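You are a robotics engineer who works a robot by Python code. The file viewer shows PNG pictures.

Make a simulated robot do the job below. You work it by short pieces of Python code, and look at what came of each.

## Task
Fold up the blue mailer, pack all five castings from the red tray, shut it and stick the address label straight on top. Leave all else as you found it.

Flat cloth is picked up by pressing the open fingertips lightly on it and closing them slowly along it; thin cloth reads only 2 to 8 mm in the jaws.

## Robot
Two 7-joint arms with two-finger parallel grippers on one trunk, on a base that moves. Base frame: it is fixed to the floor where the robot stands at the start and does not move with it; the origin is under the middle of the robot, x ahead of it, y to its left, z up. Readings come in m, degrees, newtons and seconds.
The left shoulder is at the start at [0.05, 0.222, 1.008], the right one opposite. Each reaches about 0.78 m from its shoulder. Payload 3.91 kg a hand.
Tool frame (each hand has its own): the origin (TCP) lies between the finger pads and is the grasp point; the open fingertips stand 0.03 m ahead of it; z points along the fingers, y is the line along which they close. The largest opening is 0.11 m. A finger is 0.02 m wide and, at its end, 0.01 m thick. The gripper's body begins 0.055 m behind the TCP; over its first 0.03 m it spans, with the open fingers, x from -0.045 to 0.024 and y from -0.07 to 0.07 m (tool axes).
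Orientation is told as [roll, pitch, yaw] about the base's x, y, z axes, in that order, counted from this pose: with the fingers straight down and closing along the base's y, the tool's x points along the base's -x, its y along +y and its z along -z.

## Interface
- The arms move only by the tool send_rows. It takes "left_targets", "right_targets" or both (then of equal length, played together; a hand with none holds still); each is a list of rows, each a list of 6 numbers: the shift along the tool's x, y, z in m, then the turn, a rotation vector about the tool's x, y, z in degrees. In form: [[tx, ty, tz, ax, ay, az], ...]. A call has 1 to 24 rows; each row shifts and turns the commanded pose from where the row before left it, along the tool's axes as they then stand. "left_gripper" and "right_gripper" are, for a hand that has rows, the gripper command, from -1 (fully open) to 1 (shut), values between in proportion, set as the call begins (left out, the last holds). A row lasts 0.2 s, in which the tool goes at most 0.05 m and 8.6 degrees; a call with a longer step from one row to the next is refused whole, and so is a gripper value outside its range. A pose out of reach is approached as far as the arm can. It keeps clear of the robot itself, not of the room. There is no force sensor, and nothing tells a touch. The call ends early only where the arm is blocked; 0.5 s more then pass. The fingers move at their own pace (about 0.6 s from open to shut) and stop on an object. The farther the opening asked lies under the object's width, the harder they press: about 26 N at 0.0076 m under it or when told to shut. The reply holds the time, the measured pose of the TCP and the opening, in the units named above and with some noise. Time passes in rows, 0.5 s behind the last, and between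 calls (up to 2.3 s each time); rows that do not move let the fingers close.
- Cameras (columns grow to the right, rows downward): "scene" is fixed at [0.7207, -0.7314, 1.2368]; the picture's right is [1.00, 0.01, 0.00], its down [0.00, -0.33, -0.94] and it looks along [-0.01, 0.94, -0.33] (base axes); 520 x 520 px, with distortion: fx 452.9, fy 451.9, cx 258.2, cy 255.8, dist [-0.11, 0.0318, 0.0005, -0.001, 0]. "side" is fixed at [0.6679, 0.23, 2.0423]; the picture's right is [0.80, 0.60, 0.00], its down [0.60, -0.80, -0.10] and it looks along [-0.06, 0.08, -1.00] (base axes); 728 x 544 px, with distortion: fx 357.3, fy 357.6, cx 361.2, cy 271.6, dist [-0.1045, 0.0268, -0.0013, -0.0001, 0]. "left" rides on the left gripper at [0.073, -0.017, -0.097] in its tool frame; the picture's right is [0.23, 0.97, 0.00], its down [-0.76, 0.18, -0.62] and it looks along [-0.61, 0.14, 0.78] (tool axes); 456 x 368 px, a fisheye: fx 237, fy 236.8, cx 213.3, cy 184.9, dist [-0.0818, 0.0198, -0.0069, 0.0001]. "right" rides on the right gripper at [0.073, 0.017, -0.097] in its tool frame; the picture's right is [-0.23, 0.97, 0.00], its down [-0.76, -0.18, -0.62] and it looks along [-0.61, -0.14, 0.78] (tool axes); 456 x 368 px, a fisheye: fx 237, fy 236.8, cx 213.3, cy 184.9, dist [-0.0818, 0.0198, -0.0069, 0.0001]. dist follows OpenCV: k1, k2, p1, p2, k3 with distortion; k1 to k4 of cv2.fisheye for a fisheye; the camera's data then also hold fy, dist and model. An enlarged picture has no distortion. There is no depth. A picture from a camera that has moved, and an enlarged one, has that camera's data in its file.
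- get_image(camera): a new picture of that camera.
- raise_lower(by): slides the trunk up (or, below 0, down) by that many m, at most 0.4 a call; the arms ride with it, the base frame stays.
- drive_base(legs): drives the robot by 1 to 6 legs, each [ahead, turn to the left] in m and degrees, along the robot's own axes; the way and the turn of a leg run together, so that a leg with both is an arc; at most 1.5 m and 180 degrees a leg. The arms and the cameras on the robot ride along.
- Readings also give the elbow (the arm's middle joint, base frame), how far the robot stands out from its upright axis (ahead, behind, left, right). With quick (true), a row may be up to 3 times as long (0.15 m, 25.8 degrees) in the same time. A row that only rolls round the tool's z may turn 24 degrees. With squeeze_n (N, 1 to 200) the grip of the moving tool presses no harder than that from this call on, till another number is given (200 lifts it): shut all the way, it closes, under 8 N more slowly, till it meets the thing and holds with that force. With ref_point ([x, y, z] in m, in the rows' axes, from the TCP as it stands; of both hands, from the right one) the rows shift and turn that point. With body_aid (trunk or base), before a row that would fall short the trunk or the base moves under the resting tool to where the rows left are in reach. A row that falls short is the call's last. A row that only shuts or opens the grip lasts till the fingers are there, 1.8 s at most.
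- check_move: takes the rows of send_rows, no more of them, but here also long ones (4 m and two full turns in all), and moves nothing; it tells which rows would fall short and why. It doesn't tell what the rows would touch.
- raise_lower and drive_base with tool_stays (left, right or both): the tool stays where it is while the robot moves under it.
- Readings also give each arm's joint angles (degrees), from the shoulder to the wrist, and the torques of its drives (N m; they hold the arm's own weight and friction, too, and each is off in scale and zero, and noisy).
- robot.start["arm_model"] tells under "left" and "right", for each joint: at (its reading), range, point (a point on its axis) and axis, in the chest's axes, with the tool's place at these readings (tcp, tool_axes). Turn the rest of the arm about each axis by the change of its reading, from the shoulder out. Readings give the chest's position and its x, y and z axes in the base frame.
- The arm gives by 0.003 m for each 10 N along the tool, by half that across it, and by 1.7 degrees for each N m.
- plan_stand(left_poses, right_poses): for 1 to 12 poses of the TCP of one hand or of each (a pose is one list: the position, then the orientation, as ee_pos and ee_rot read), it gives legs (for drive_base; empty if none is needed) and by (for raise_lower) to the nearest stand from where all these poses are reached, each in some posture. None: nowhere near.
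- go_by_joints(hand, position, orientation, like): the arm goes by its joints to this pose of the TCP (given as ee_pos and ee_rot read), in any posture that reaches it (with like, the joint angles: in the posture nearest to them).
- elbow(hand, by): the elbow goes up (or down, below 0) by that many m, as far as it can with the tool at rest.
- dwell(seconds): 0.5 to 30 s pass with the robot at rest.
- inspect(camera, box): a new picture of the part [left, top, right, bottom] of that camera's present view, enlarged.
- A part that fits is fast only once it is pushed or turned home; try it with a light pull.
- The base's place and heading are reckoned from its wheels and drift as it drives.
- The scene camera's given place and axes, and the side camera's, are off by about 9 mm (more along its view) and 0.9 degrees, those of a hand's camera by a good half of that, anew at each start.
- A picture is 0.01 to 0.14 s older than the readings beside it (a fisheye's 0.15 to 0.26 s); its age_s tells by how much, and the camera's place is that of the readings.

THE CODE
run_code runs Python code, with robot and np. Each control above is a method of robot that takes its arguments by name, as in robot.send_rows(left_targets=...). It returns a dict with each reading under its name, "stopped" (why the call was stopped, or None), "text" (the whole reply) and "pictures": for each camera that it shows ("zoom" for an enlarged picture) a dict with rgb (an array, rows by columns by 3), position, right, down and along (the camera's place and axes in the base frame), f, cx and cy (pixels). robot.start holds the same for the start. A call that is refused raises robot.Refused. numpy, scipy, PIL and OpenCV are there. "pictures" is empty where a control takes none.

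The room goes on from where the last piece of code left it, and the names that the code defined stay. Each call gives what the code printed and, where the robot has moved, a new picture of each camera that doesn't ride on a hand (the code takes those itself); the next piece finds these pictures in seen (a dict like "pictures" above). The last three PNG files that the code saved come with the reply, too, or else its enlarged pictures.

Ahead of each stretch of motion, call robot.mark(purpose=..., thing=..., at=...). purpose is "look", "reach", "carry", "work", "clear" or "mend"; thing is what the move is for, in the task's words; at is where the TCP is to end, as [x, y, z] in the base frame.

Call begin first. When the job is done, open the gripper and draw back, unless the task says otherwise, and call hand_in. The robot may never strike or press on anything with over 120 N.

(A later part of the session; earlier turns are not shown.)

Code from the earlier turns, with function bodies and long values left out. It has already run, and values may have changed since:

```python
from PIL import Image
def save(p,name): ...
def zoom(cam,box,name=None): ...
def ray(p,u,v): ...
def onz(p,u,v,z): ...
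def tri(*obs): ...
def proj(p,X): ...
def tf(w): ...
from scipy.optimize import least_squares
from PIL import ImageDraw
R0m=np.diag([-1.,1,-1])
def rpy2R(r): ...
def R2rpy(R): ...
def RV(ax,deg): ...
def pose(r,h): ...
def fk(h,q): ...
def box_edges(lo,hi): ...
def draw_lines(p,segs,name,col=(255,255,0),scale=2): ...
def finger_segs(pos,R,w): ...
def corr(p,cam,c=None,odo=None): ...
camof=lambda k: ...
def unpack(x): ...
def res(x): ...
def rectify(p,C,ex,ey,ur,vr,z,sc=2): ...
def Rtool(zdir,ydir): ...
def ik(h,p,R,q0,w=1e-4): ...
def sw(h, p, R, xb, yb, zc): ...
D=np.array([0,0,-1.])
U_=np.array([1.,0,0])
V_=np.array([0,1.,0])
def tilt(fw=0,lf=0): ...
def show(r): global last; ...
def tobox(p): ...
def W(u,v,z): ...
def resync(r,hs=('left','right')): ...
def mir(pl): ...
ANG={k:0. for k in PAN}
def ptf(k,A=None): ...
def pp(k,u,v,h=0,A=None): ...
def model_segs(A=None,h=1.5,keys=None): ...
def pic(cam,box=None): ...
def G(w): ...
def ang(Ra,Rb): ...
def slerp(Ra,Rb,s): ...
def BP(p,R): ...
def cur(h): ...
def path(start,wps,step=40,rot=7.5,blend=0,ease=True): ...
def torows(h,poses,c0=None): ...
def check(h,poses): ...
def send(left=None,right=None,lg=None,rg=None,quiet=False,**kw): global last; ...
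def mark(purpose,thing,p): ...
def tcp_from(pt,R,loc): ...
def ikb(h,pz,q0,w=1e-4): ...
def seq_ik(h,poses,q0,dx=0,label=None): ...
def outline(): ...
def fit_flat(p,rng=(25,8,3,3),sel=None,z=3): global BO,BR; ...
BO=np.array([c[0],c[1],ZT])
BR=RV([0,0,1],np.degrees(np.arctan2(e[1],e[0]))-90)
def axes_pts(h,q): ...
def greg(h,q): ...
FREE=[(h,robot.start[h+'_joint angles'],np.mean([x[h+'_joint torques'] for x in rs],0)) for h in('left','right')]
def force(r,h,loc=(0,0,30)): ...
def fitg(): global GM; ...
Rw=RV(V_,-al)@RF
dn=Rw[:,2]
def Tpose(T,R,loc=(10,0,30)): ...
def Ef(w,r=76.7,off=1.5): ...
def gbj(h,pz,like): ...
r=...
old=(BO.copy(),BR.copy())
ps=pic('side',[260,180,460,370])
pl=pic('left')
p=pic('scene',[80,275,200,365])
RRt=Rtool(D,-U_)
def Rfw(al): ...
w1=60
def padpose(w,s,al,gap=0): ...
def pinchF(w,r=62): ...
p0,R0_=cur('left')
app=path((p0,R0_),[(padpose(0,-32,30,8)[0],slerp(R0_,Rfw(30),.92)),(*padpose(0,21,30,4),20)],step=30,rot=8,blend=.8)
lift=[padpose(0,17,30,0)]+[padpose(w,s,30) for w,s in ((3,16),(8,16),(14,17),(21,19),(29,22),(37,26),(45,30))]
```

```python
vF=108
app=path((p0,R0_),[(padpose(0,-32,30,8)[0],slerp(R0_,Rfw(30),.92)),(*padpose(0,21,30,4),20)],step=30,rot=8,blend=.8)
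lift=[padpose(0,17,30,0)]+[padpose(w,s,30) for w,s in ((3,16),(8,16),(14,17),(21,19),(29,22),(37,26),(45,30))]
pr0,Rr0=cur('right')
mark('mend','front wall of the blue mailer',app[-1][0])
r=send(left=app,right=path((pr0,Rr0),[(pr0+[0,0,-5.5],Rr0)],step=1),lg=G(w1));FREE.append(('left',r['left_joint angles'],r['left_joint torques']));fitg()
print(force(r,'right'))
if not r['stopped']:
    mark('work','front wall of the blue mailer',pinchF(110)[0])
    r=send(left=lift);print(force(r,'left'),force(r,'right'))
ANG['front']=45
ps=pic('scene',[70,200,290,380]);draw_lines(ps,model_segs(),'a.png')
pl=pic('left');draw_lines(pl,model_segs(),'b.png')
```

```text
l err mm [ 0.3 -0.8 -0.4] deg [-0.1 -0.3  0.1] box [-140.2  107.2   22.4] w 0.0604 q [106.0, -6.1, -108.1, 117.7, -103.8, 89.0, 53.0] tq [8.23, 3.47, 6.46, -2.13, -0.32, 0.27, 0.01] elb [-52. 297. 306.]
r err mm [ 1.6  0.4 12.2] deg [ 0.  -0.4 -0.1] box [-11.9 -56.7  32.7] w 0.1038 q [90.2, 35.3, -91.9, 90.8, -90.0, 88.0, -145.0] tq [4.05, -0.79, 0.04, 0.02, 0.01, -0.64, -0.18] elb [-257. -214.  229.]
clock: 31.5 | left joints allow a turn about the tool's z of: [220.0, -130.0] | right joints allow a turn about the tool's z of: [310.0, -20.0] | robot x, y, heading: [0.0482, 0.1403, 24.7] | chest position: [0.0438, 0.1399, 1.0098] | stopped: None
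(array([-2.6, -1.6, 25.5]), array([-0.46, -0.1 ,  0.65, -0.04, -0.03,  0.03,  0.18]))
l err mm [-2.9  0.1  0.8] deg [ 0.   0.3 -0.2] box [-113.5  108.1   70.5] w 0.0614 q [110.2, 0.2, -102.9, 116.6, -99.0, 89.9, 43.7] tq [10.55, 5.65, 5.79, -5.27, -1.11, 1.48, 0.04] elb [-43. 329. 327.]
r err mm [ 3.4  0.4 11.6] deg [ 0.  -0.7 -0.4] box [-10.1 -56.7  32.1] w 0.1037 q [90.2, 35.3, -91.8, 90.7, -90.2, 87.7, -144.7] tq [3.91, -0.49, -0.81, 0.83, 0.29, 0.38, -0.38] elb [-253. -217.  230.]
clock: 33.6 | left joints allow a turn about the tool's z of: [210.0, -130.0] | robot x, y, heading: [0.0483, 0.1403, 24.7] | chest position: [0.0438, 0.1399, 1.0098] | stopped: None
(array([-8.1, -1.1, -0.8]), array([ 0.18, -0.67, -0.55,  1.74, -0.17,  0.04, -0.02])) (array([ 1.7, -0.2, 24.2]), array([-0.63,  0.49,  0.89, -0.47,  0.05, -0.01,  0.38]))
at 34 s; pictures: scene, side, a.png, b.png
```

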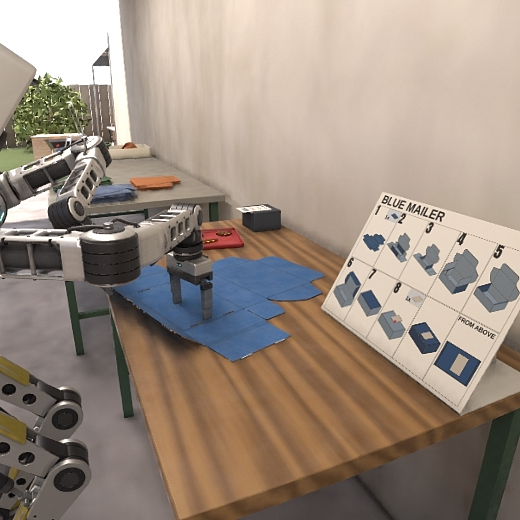

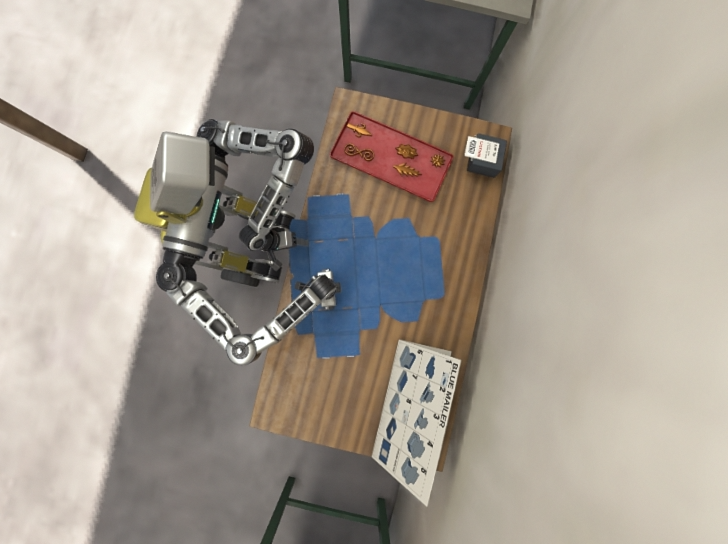

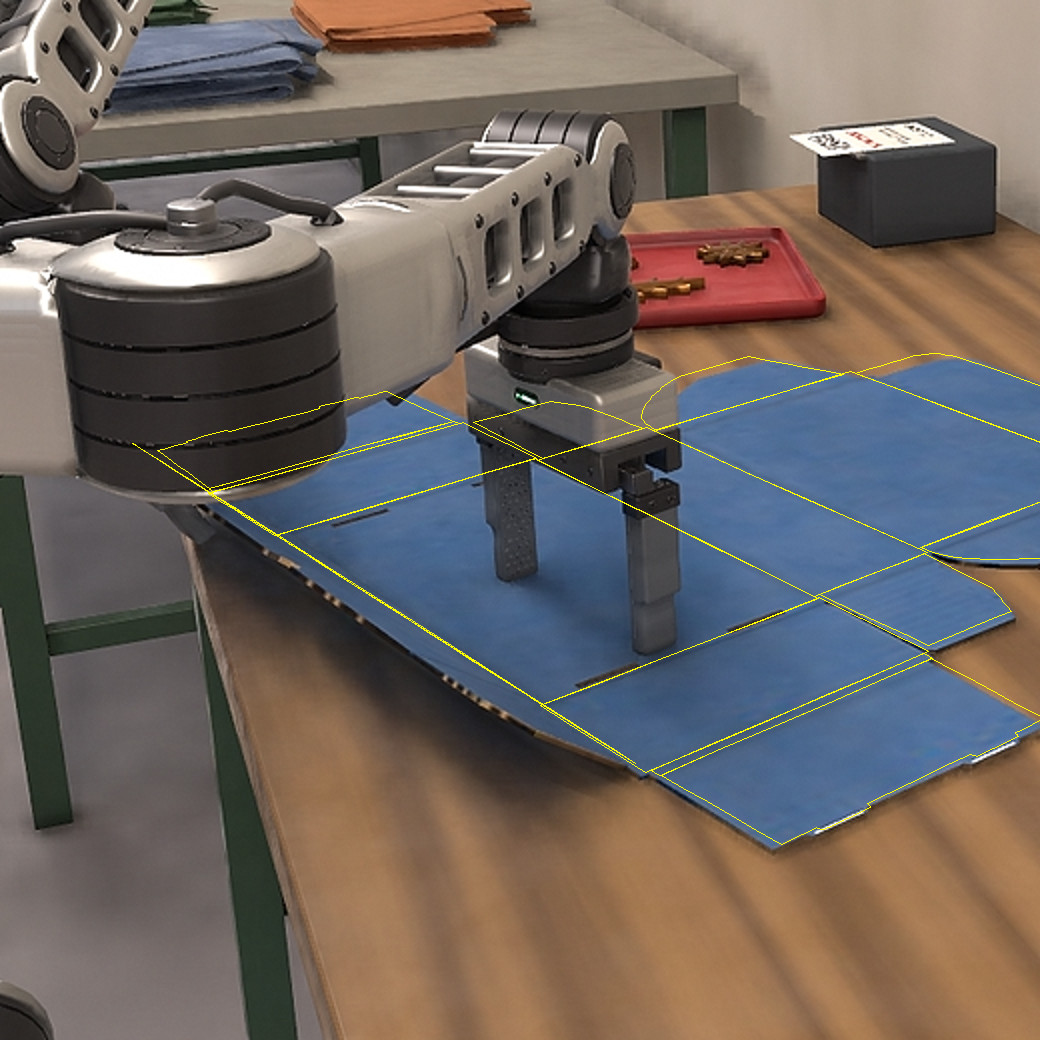

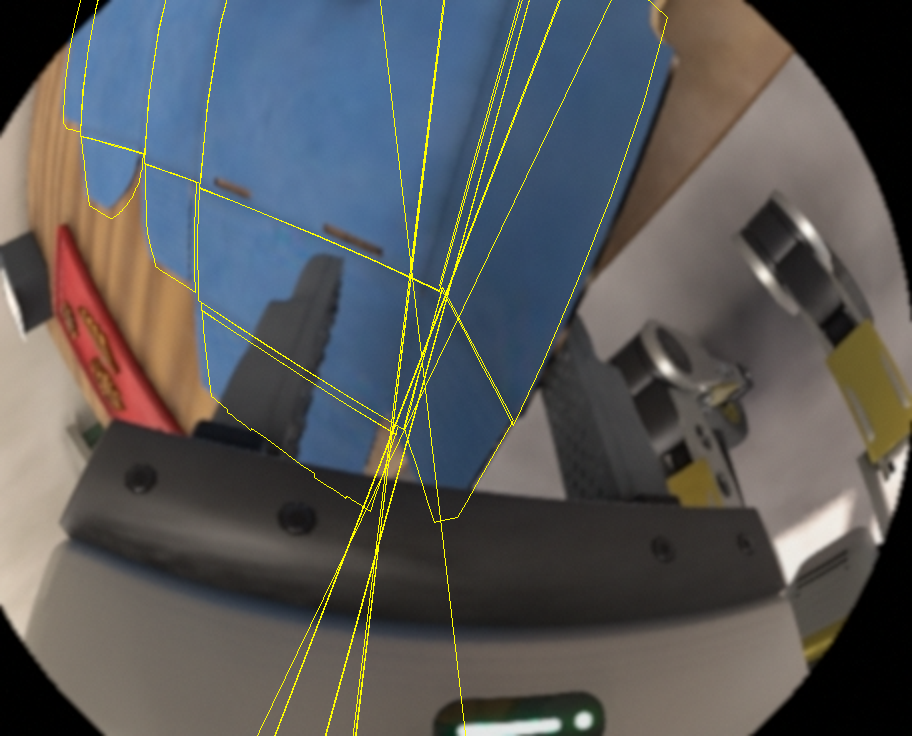

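```python
def draw_lines(p,segs,name,col=(255,255,0),scale=2):
    im=Image.fromarray(np.asarray(p['rgb']).astype(np.uint8)).resize((p['rgb'].shape[1]*scale,p['rgb'].shape[0]*scale),Image.BICUBIC);d=ImageDraw.Draw(im)
    for a,b in segs:
        X=np.linspace(a,b,14);c=(X-p['position'])@p['along']/np.linalg.norm(X-p['position'],axis=1);X=X[c>.15]
        if len(X)<2: continue
        q=(proj(p,X)+0.5)*scale-0.5
        d.line([tuple(x) for x in q],fill=col,width=1)
    im.save(name)
def fit_ang(obs,keys):
    """obs: (picture, panel, u, v, h, px, py)"""
    def f(x):
        A=dict(ANG);A.update(zip(keys,x))
        return np.concatenate([proj(p,W(*pp(k,u,v,h,A)))[0]-[a,b] for p,k,u,v,h,a,b in obs])
    s=least_squares(f,[ANG[k] for k in keys]);ANG.update(zip(keys,s.x));print(dict(zip(keys,np.round(s.x,1))),'res',np.round(s.fun,1))
pd=pic('side',[260,180,460,370]);fit_flat(pd,(22,10,5,3,3),sel=lambda O:O[:,0]>-80)
fit_ang([(ps,'efR',-141,-202,0,535/2,733/2)],['front'])
draw_lines(pd,model_segs(),'a.png',scale=1);draw_lines(pl,model_segs(),'b.png');draw_lines(ps,model_segs(),'c.png')
print(cur('left'),cur('right')[0])
```

```text
fit n 196 res 0.12 grow -0.15 table [0.5813 0.0179 0.7805] yaw 41.28635275736964
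{'front': np.float64(36.5)} res [-0.3 -0.2]
(array([-118.4159,  105.6263,   69.6744]), array([[ 0.0289, -0.8657,  0.4998],
       [-0.9996, -0.025 ,  0.0144],
       [ 0.    , -0.5   , -0.866 ]])) [-16.5902 -56.5786  20.5   ]
at 34 s; pictures: a.png, b.png, c.png
```

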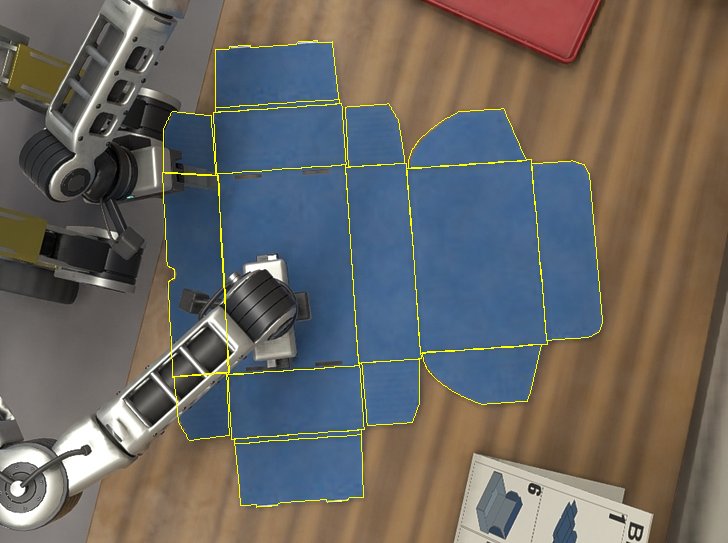

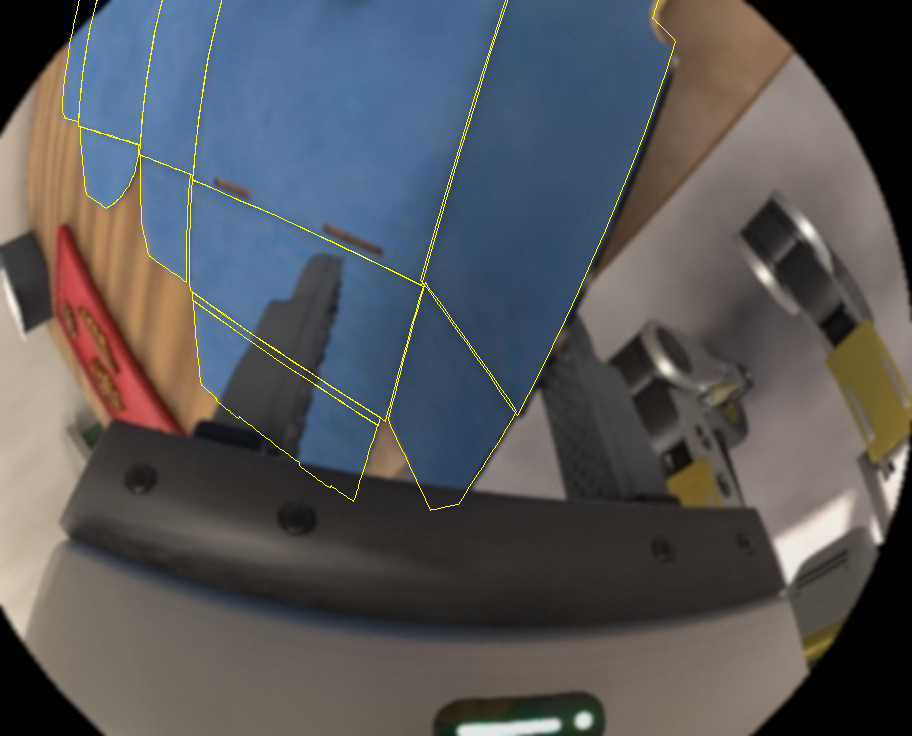

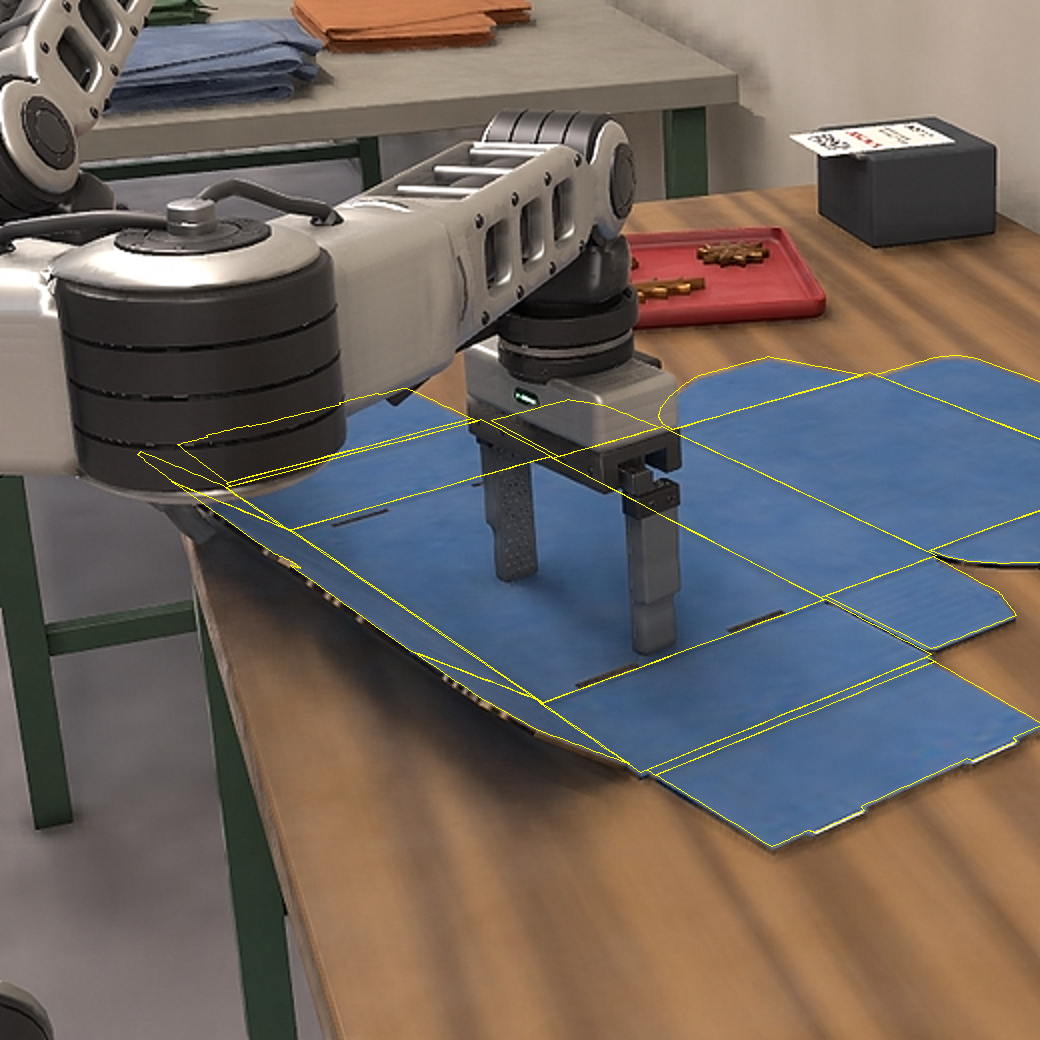

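```python
vF=106
r=send(left=[padpose(w,s,30) for w,s in ((43,20),(50,20),(56,21),(61,24))],quiet=True)
p0,R0_=cur('left')
pl_=path((p0,R0_),[(*pinchF(68,66),12)],ease=False)+[pinchF(w,66) for w in (69,72,78,85,92,99,106,111,114)]
r=send(left=pl_,lg=1);print(force(r,'left'),force(r,'right'))
print(greg('left',r['left_joint angles'])@GM)
ANG['front']=114
ps=pic('scene',[70,200,290,380]);draw_lines(ps,model_segs(),'a.png')
pl=pic('left');draw_lines(pl,model_segs(),'b.png')
pr=pic('right');draw_lines(pr,model_segs(),'c.png')
```

```text
l err mm [ 6.3 -0.3 13.2] deg [-1.  -1.4  0. ] box [-48.2 105.7  75. ] w 0.0028 q [92.9, 13.8, -90.5, 80.6, -64.7, 92.4, -6.0] tq [3.17, -2.62, -0.53, 4.07, 1.43, 0.71, 0.17] elb [-30. 388. 244.]
r err mm [ 3.3  0.4 11.3] deg [ 0.  -0.7  0.2] box [-13.3 -56.2  31.8] w 0.1037 q [90.2, 35.3, -91.8, 90.8, -90.1, 87.8, -145.5] tq [4.08, -0.74, -0.43, 0.11, 0.26, 0.14, 0.04] elb [-251. -223.  231.]
clock: 37.7 | left joints allow a turn about the tool's z of: [170.0, -210.0] | robot x, y, heading: [0.0482, 0.1403, 24.7] | chest position: [0.0426, 0.1399, 1.011] | stopped: None
(array([15.1, -3.1, 23.9]), array([ 0.1 , -1.44,  0.74,  0.36, -0.19,  0.12, -0.19])) (array([ 0.7, -0.6, 24.1]), array([-0.56,  0.5 ,  0.79,  0.17, -0.  , -0.01, -0.04]))
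[14.3353  0.2274  7.7877 -0.3399  0.2794 -0.0253 -0.0188]
at 38 s; pictures: scene, side, a.png, b.png, c.png
```

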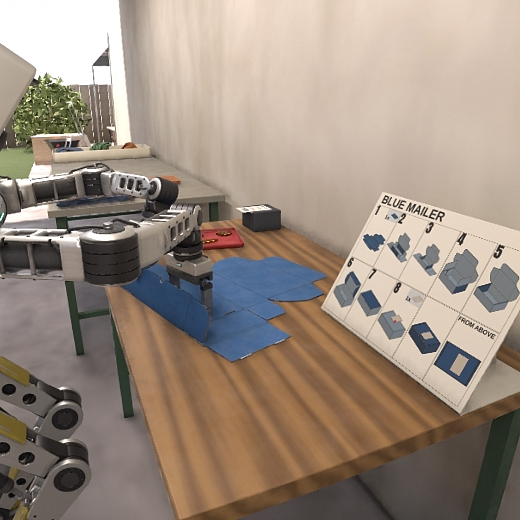

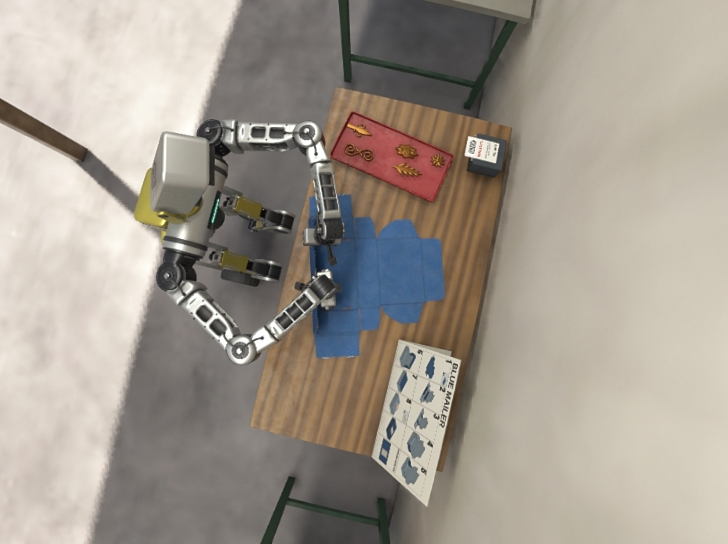

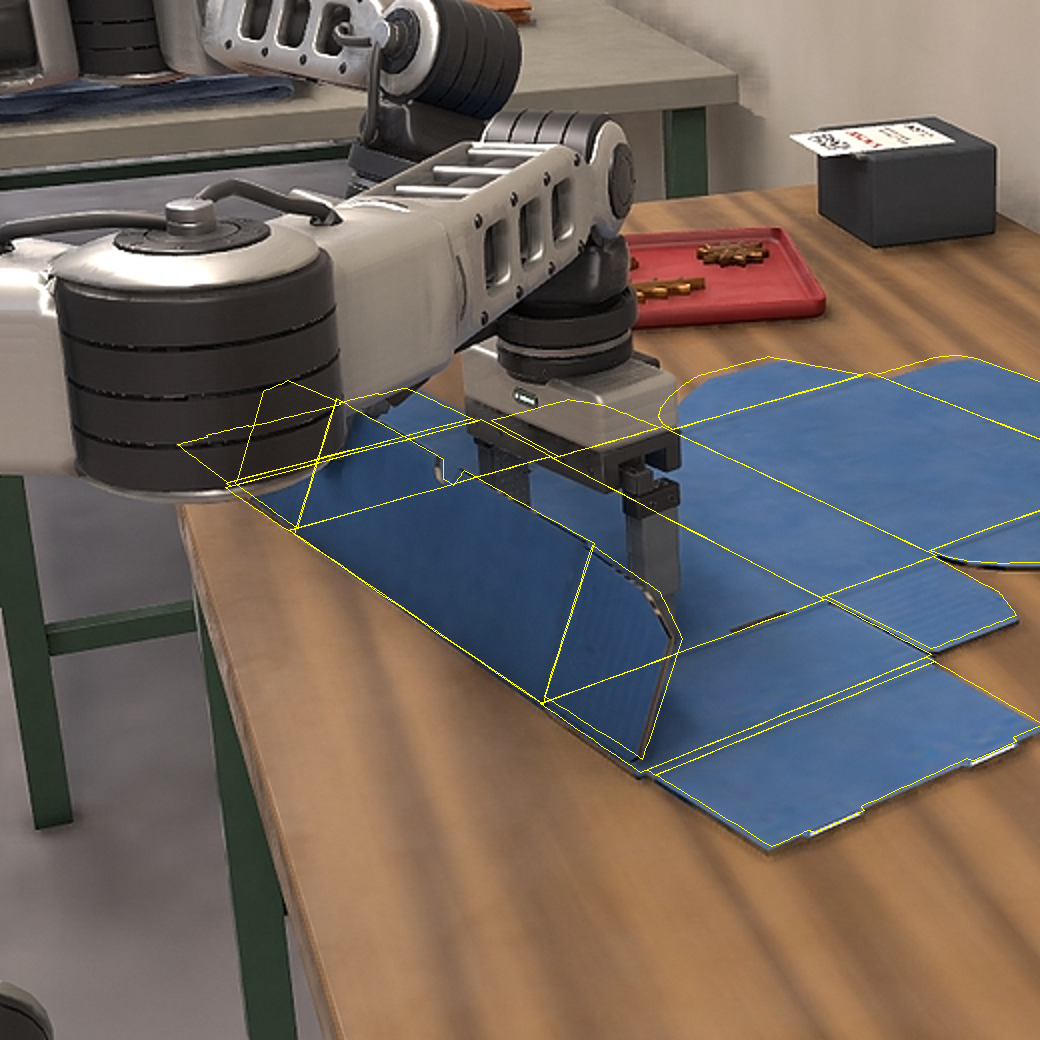

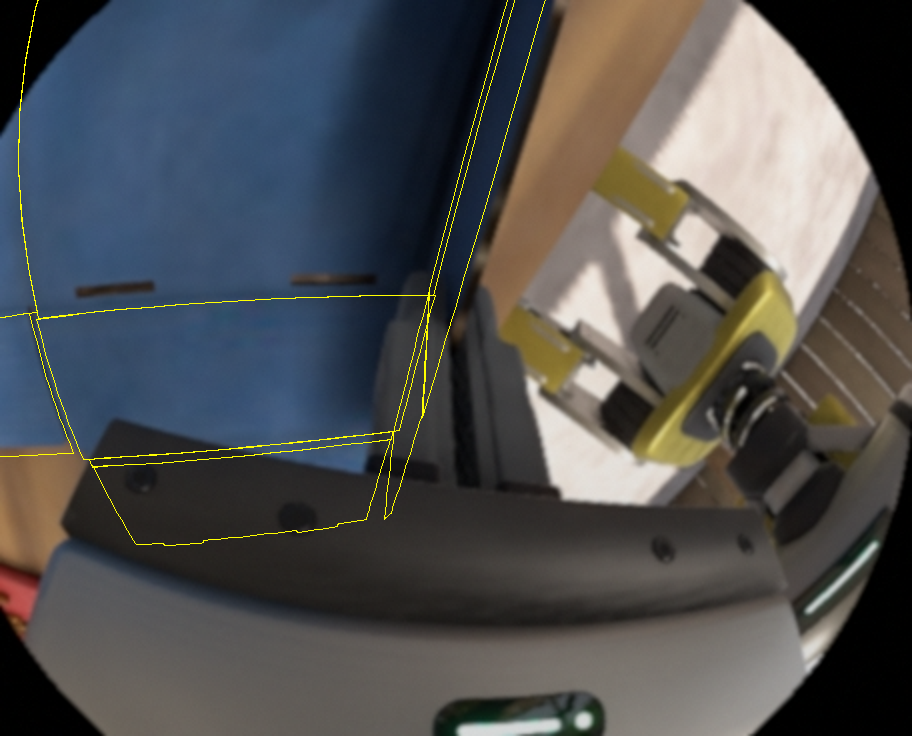

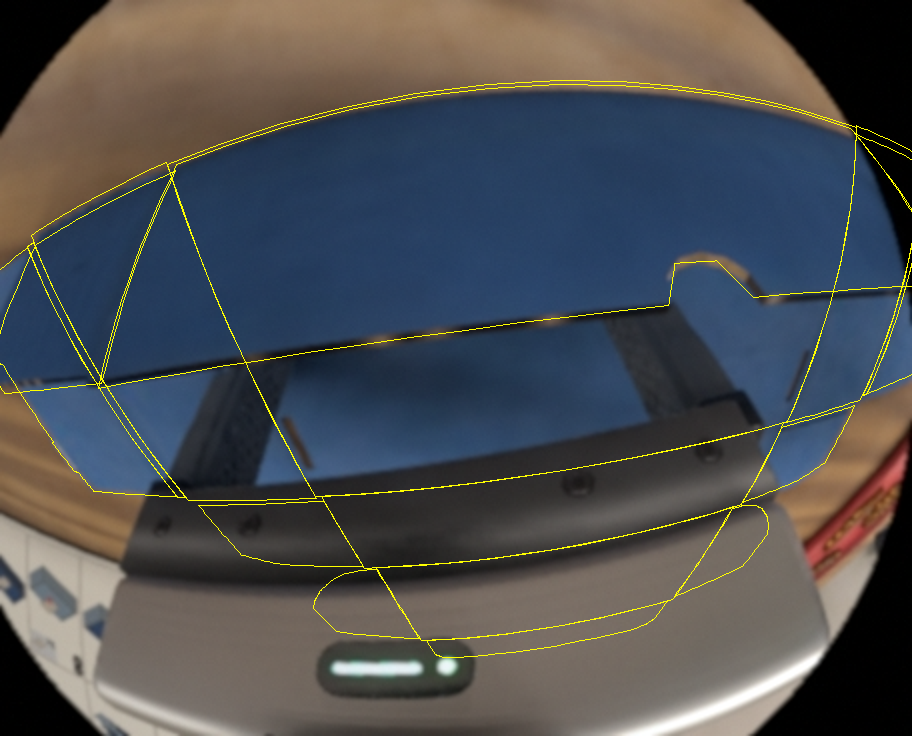

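```python
mark('clear','front wall of the blue mailer',pinchF(90,95)[0])
pl_=[pinchF(111,78),pinchF(105,82),pinchF(98,86),pinchF(92,90),pinchF(90,92)]
r=send(left=pl_,lg=G(70));print(force(r,'left'),force(r,'right'))
ANG['front']=90
ps=pic('scene',[130,270,250,370]);draw_lines(ps,model_segs(),'a.png')
pr=pic('right');draw_lines(pr,model_segs(),'c.png')
```

```text
l err mm [-1.1 -0.8 -0.5] deg [-0.  -0.3 -0.3] box [-82.4 105.2  93. ] w 0.0704 q [103.8, 13.0, -94.6, 100.5, -77.2, 86.3, 13.0] tq [10.69, 2.0, 8.06, -3.18, 0.0, -0.11, 0.01] elb [-34. 391. 299.]
r err mm [ 3.2  0.5 11.3] deg [ 0.  -0.7  0.3] box [-13.4 -56.1  31.8] w 0.1037 q [90.3, 35.3, -91.8, 90.8, -90.0, 87.9, -145.5] tq [4.05, 0.01, -0.16, 0.07, 0.15, 0.0, 0.04] elb [-255. -221.  230.]
clock: 39.1 | left joints allow a turn about the tool's z of: [180.0, -200.0] | robot x, y, heading: [0.0483, 0.1403, 24.7] | chest position: [0.0434, 0.1393, 1.0091] | stopped: None
(array([-0.4,  0.4,  1.1]), array([ 1.01, -0.75, -0.64,  1.46, -0.12,  0.  , -0.01])) (array([ 0. , -0.3, 24.2]), array([-0.4 , -0.17,  0.57,  0.02, -0.04,  0.04, -0.04]))
at 39 s; pictures: scene, side, a.png, c.png
```

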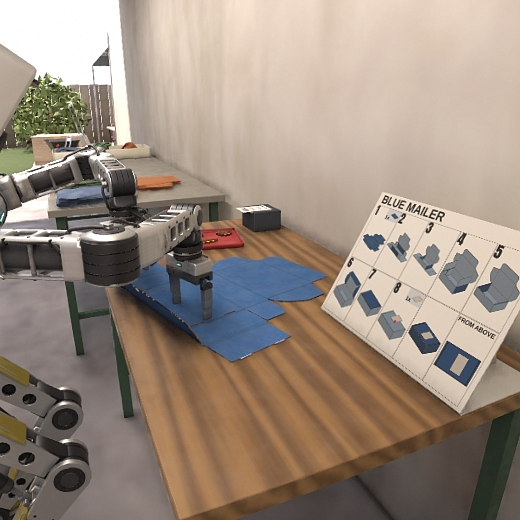

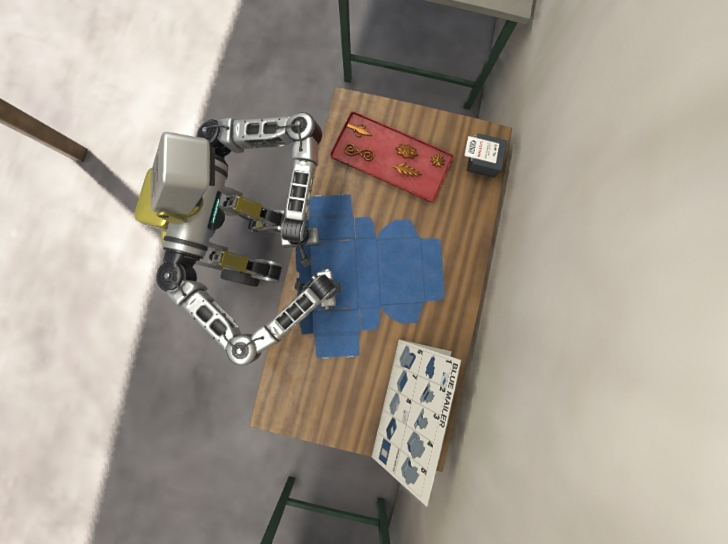

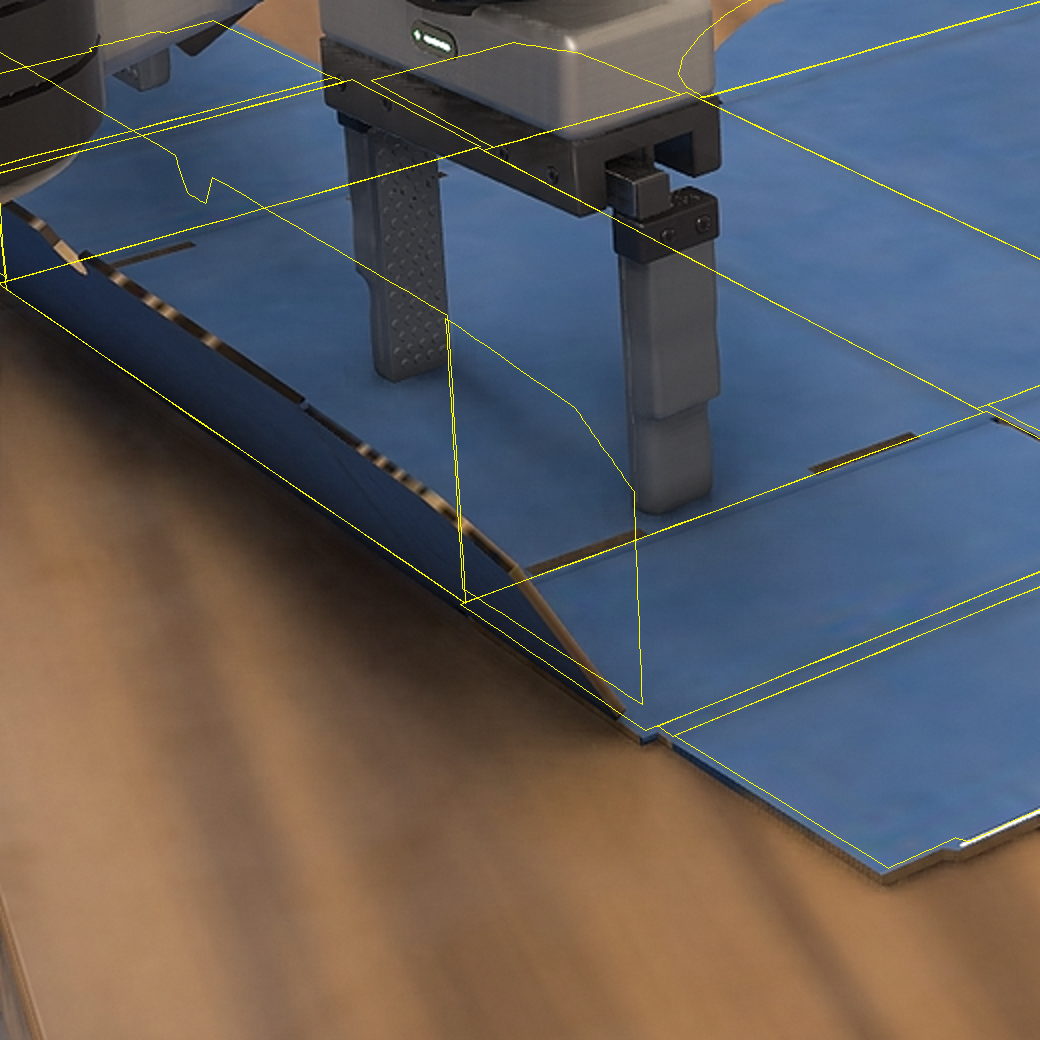

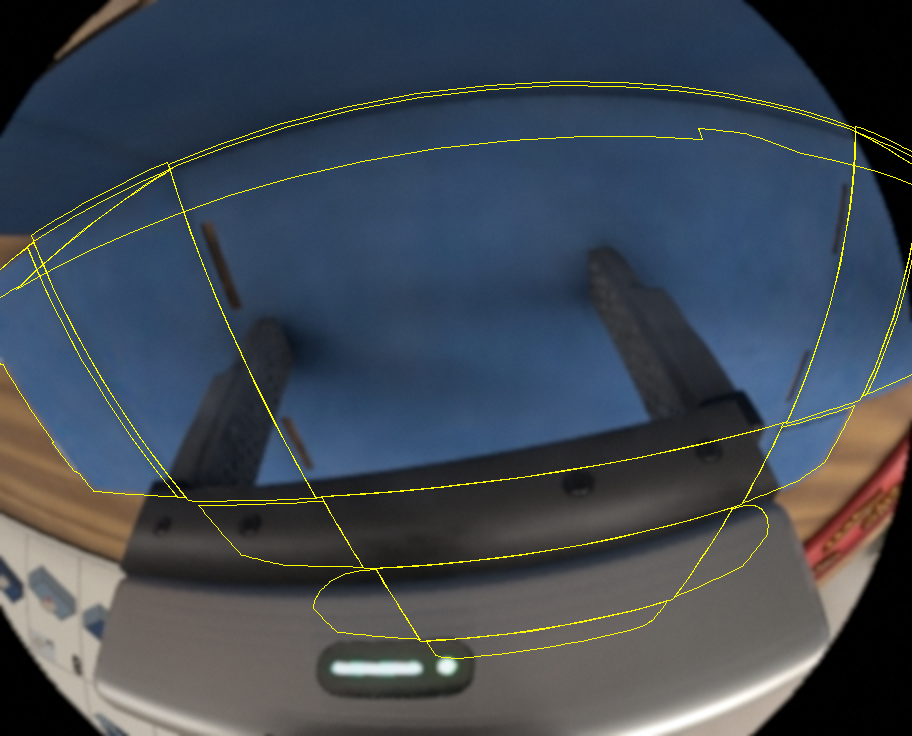

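```python
FREE.append(('left',r['left_joint angles'],r['left_joint torques']));fitg()
pd=pic('side',[260,180,460,370]);fit_flat(pd,(8,5,3,3),sel=lambda O:O[:,0]>-80)
ANG['front']=55
fit_ang([(ps,'efR',-141,-202,0,518/2,571/2),(ps,'front',-158,-125,0,304/2,404/2),(ps,'front',-158,-10,0,84/2,256/2)],['front'])
draw_lines(pd,model_segs(),'a.png',scale=1);pl=pic('left');draw_lines(pl,model_segs(),'b.png')
```

```text
fit n 191 res 0.14 grow -0.16 table [0.5836 0.0179 0.7805] yaw 40.47103150486029
{'front': np.float64(59.9)} res [-3.2 -2.7 -1.5 -1.9 -2.6 -3. ]
at 39 s; pictures: a.png, b.png
```

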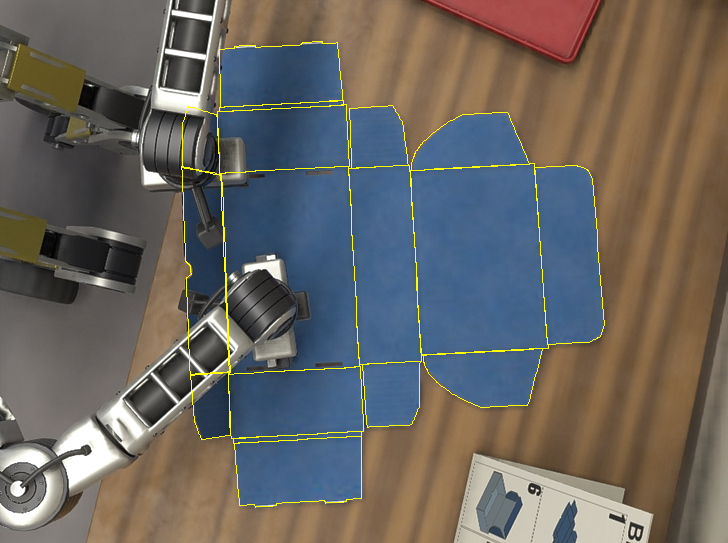

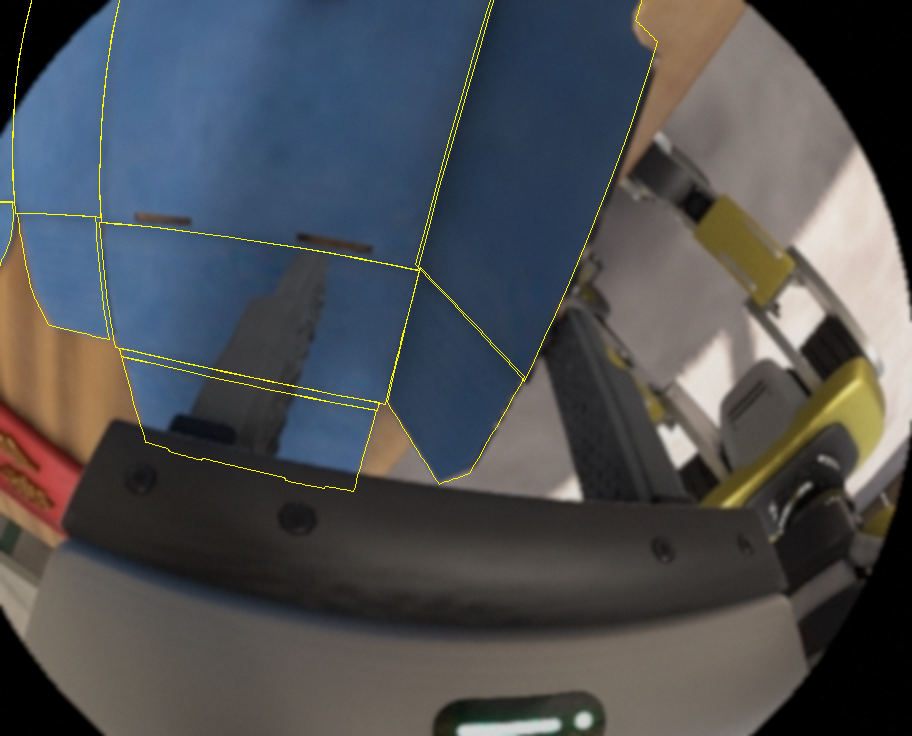

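```python
p0,R0_=cur('left');print(p0)
Rv=Rfw(0);w1=70
pl_=path((p0,R0_),[((p0[0]-4,106,82),Rv),((p0[0]-13,106,74),Rv)],step=5)
pr0,Rr0=cur('right');holdp=np.array([18,-54,19.])
pr_=path((pr0,Rr0),[((pr0[0]+2,pr0[1],40),Rr0,12),((holdp[0],holdp[1],40),R0m,20),(holdp,R0m,7)],blend=.6)
mark('reach','front wall of the blue mailer',pl_[-1][0])
r=send(left=[(p0,R0_)]+pl_,right=pr_);print(force(r,'left'),force(r,'right'))
pd=pic('side',[260,180,460,370]);fit_flat(pd,(8,5,3,3),sel=lambda O:O[:,0]>-80)
ps=pic('scene',[130,270,250,370]);draw_lines(ps,model_segs(),'a.png');pl=pic('left');draw_lines(pl,model_segs(),'b.png')
```

```text
[-85.0879 105.4486  93.5   ]
l err mm [-2.1  1.3 -1.2] deg [ 0.  -0.2  0.1] box [-100.2  107.3   72.8] w 0.0704 q [102.1, 12.7, -96.0, 103.4, -79.3, 84.2, 15.5] tq [10.34, 1.35, 7.82, -1.93, -0.05, -0.22, 0.07] elb [-40. 387. 288.]
r err mm [ 0.4 -0.3 13.8] deg [ 0.1 -0.2  0.1] box [ 18.4 -54.3  32.8] w 0.1042 q [89.9, 29.2, -91.4, 79.9, -89.8, 88.5, -145.5] tq [4.48, -1.85, 0.07, -0.86, -0.31, -1.1, -0.04] elb [-228. -202.  229.]
clock: 41.0 | left joints allow a turn about the tool's z of: [180.0, -190.0] | right joints allow a turn about the tool's z of: [310.0, -20.0] | robot x, y, heading: [0.0482, 0.1402, 24.7] | chest position: [0.043, 0.1388, 1.0094] | stopped: None
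(array([-0.1,  0.8,  2. ]), array([ 0.59, -0.41, -0.45,  0.51, -0.04, -0.  , -0.07])) (array([-5.4, -1.8, 26.2]), array([-0.59,  0.75,  0.93,  0.5 , -0.  , -0.03,  0.04]))
fit n 196 res 0.14 grow -0.14 table [0.5861 0.0185 0.7805] yaw 40.139870900024626
at 41 s; pictures: scene, side, a.png, b.png
```

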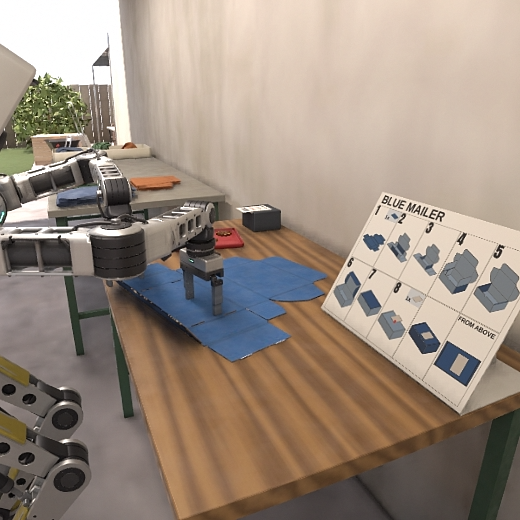

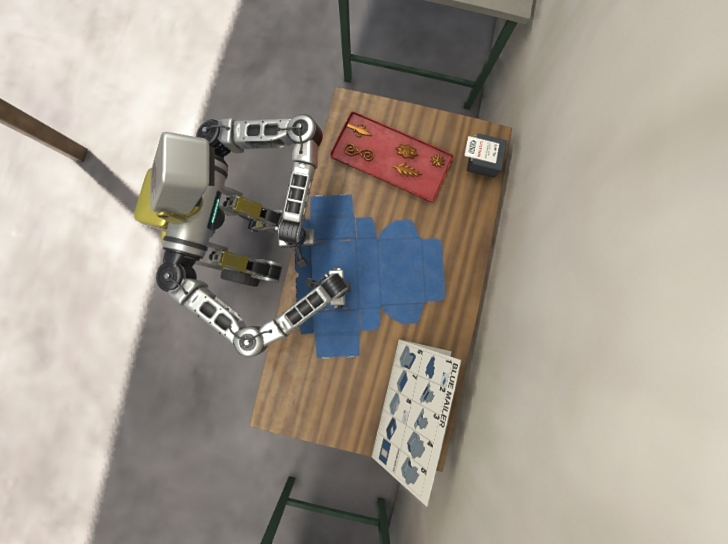

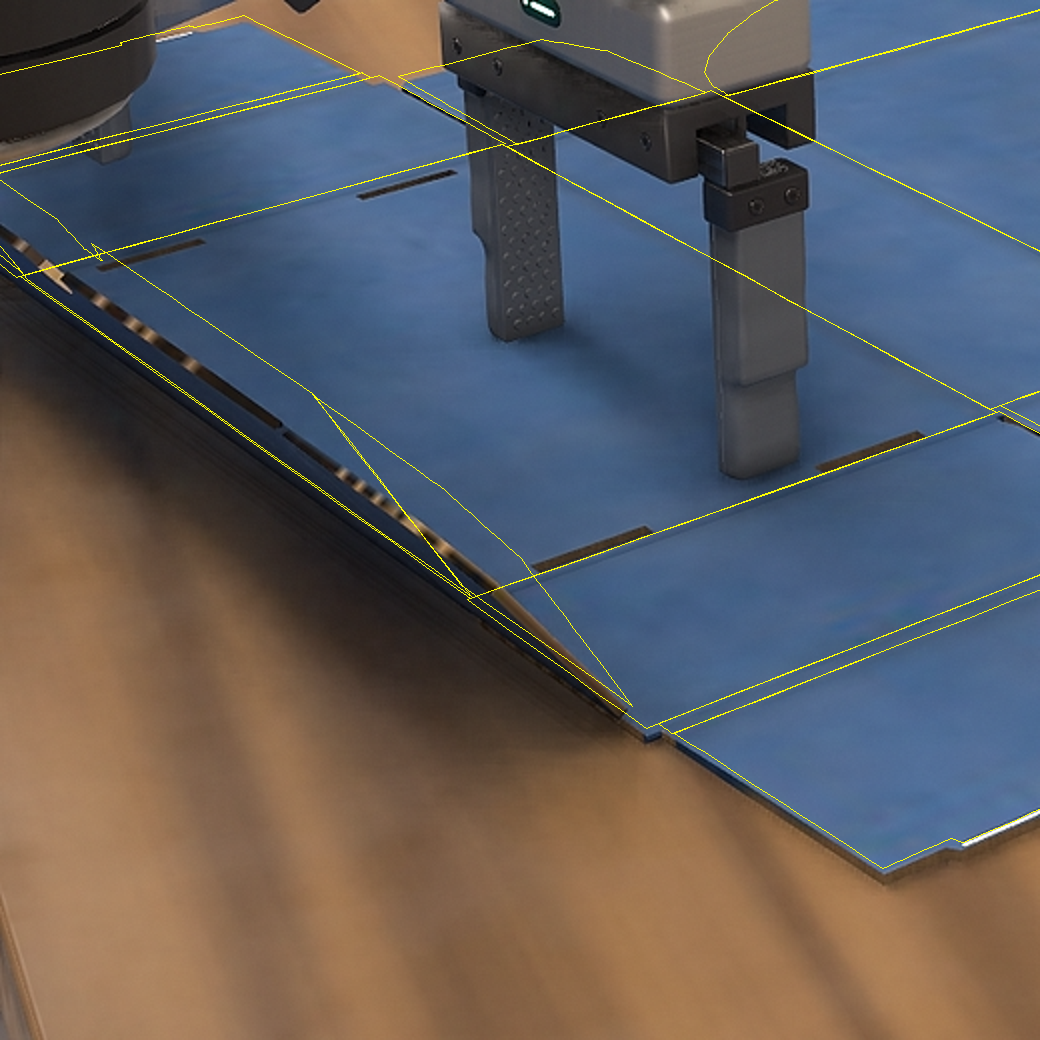

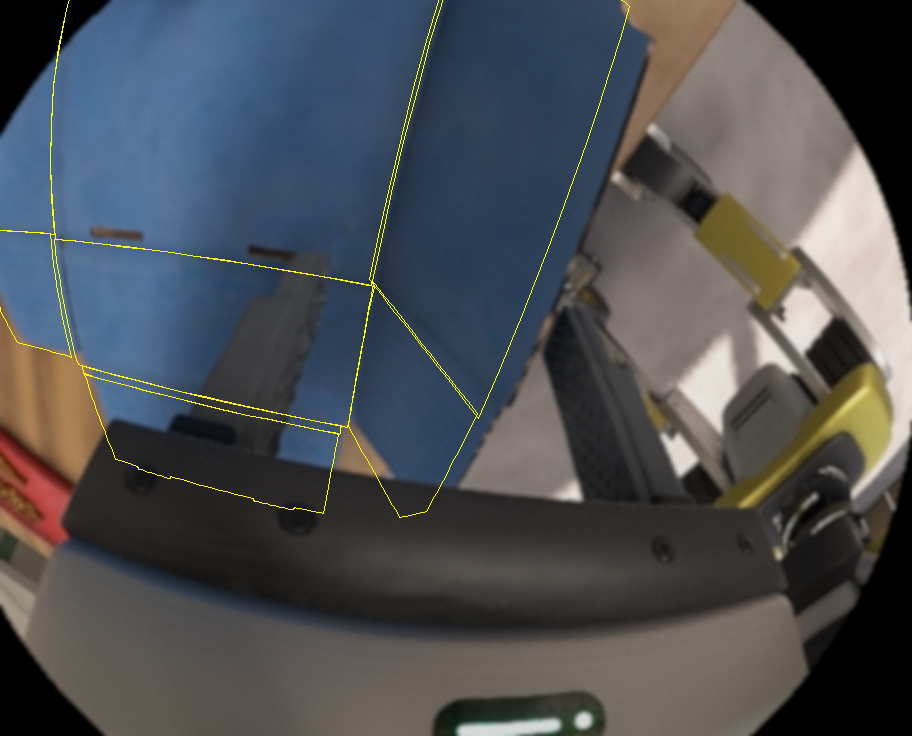

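```python
FREE.append(('left',r['left_joint angles'],r['left_joint torques']));fitg()
fit_ang([(ps,'front',-158,-125,0,281/2,429/2),(ps,'front',-158,-10,0,68/2,275/2)],['front'])
print(cur('left')[0],cur('right')[0])
```

```text
{'front': np.float64(53.3)} res [-0.7 -2.  -3.3 -1.5]
[-101.2459  105.5315   74.    ] [ 15.7648 -53.7948  19.    ]
at 41 s; pictures: none, as the robot has not moved
```

```python
def pushF(w,r=58):
    if w<=90: T=Ef(w)-[0,0,76.7-r]
    else: T=Ef(w,r)
    return (tcp_from(T,Rv,(0,w1/2,30)),Rv)
pl_=[pushF(w) for w in (54,61,70,80,90,99,108,117,126,134,141,146,149)]
check('left',pl_)
mark('work','front wall of the blue mailer',pl_[-1][0])
r=send(left=pl_);print(force(r,'left',(0,35,30)),force(r,'right'))
ANG['front']=149
ps=pic('scene',[130,270,250,370]);draw_lines(ps,model_segs(),'a.png');pl=pic('left');draw_lines(pl,model_segs(),'b.png')
```

```text
check left every row is in reach
l err mm [-3.5  0.1  5.8] deg [-0.1  0.7 -0.3] box [ -0.9 106.1  68.5] w 0.0716 q [98.7, 13.2, -96.7, 82.9, -80.1, 86.5, -5.8] tq [9.72, 2.45, 3.71, -4.26, -1.49, -0.76, 0.05] elb [-41. 387. 273.]
r err mm [ 0.4 -0.3 13.8] deg [ 0.1 -0.2  0.1] box [ 16.2 -54.1  32.8] w 0.1042 q [89.9, 29.2, -91.4, 79.7, -89.8, 88.4, -145.6] tq [4.95, -1.7, -0.01, -0.08, -0.16, -0.93, 0.03] elb [-231. -205.  228.]
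clock: 44.1 | left joints allow a turn about the tool's z of: [160.0, -180.0] | robot x, y, heading: [0.0482, 0.1403, 24.7] | chest position: [0.0434, 0.1393, 1.0095] | stopped: None
(array([-5.9,  2. , 13.2]), array([ 0.42, -0.92,  0.3 ,  1.86, -0.23,  0.06,  0.02])) (array([-4.4, -1.9, 24.8]), array([-0.81,  0.59,  1.26, -0.09,  0.01, -0.01, -0.03]))
at 45 s; pictures: scene, side, a.png, b.png
```

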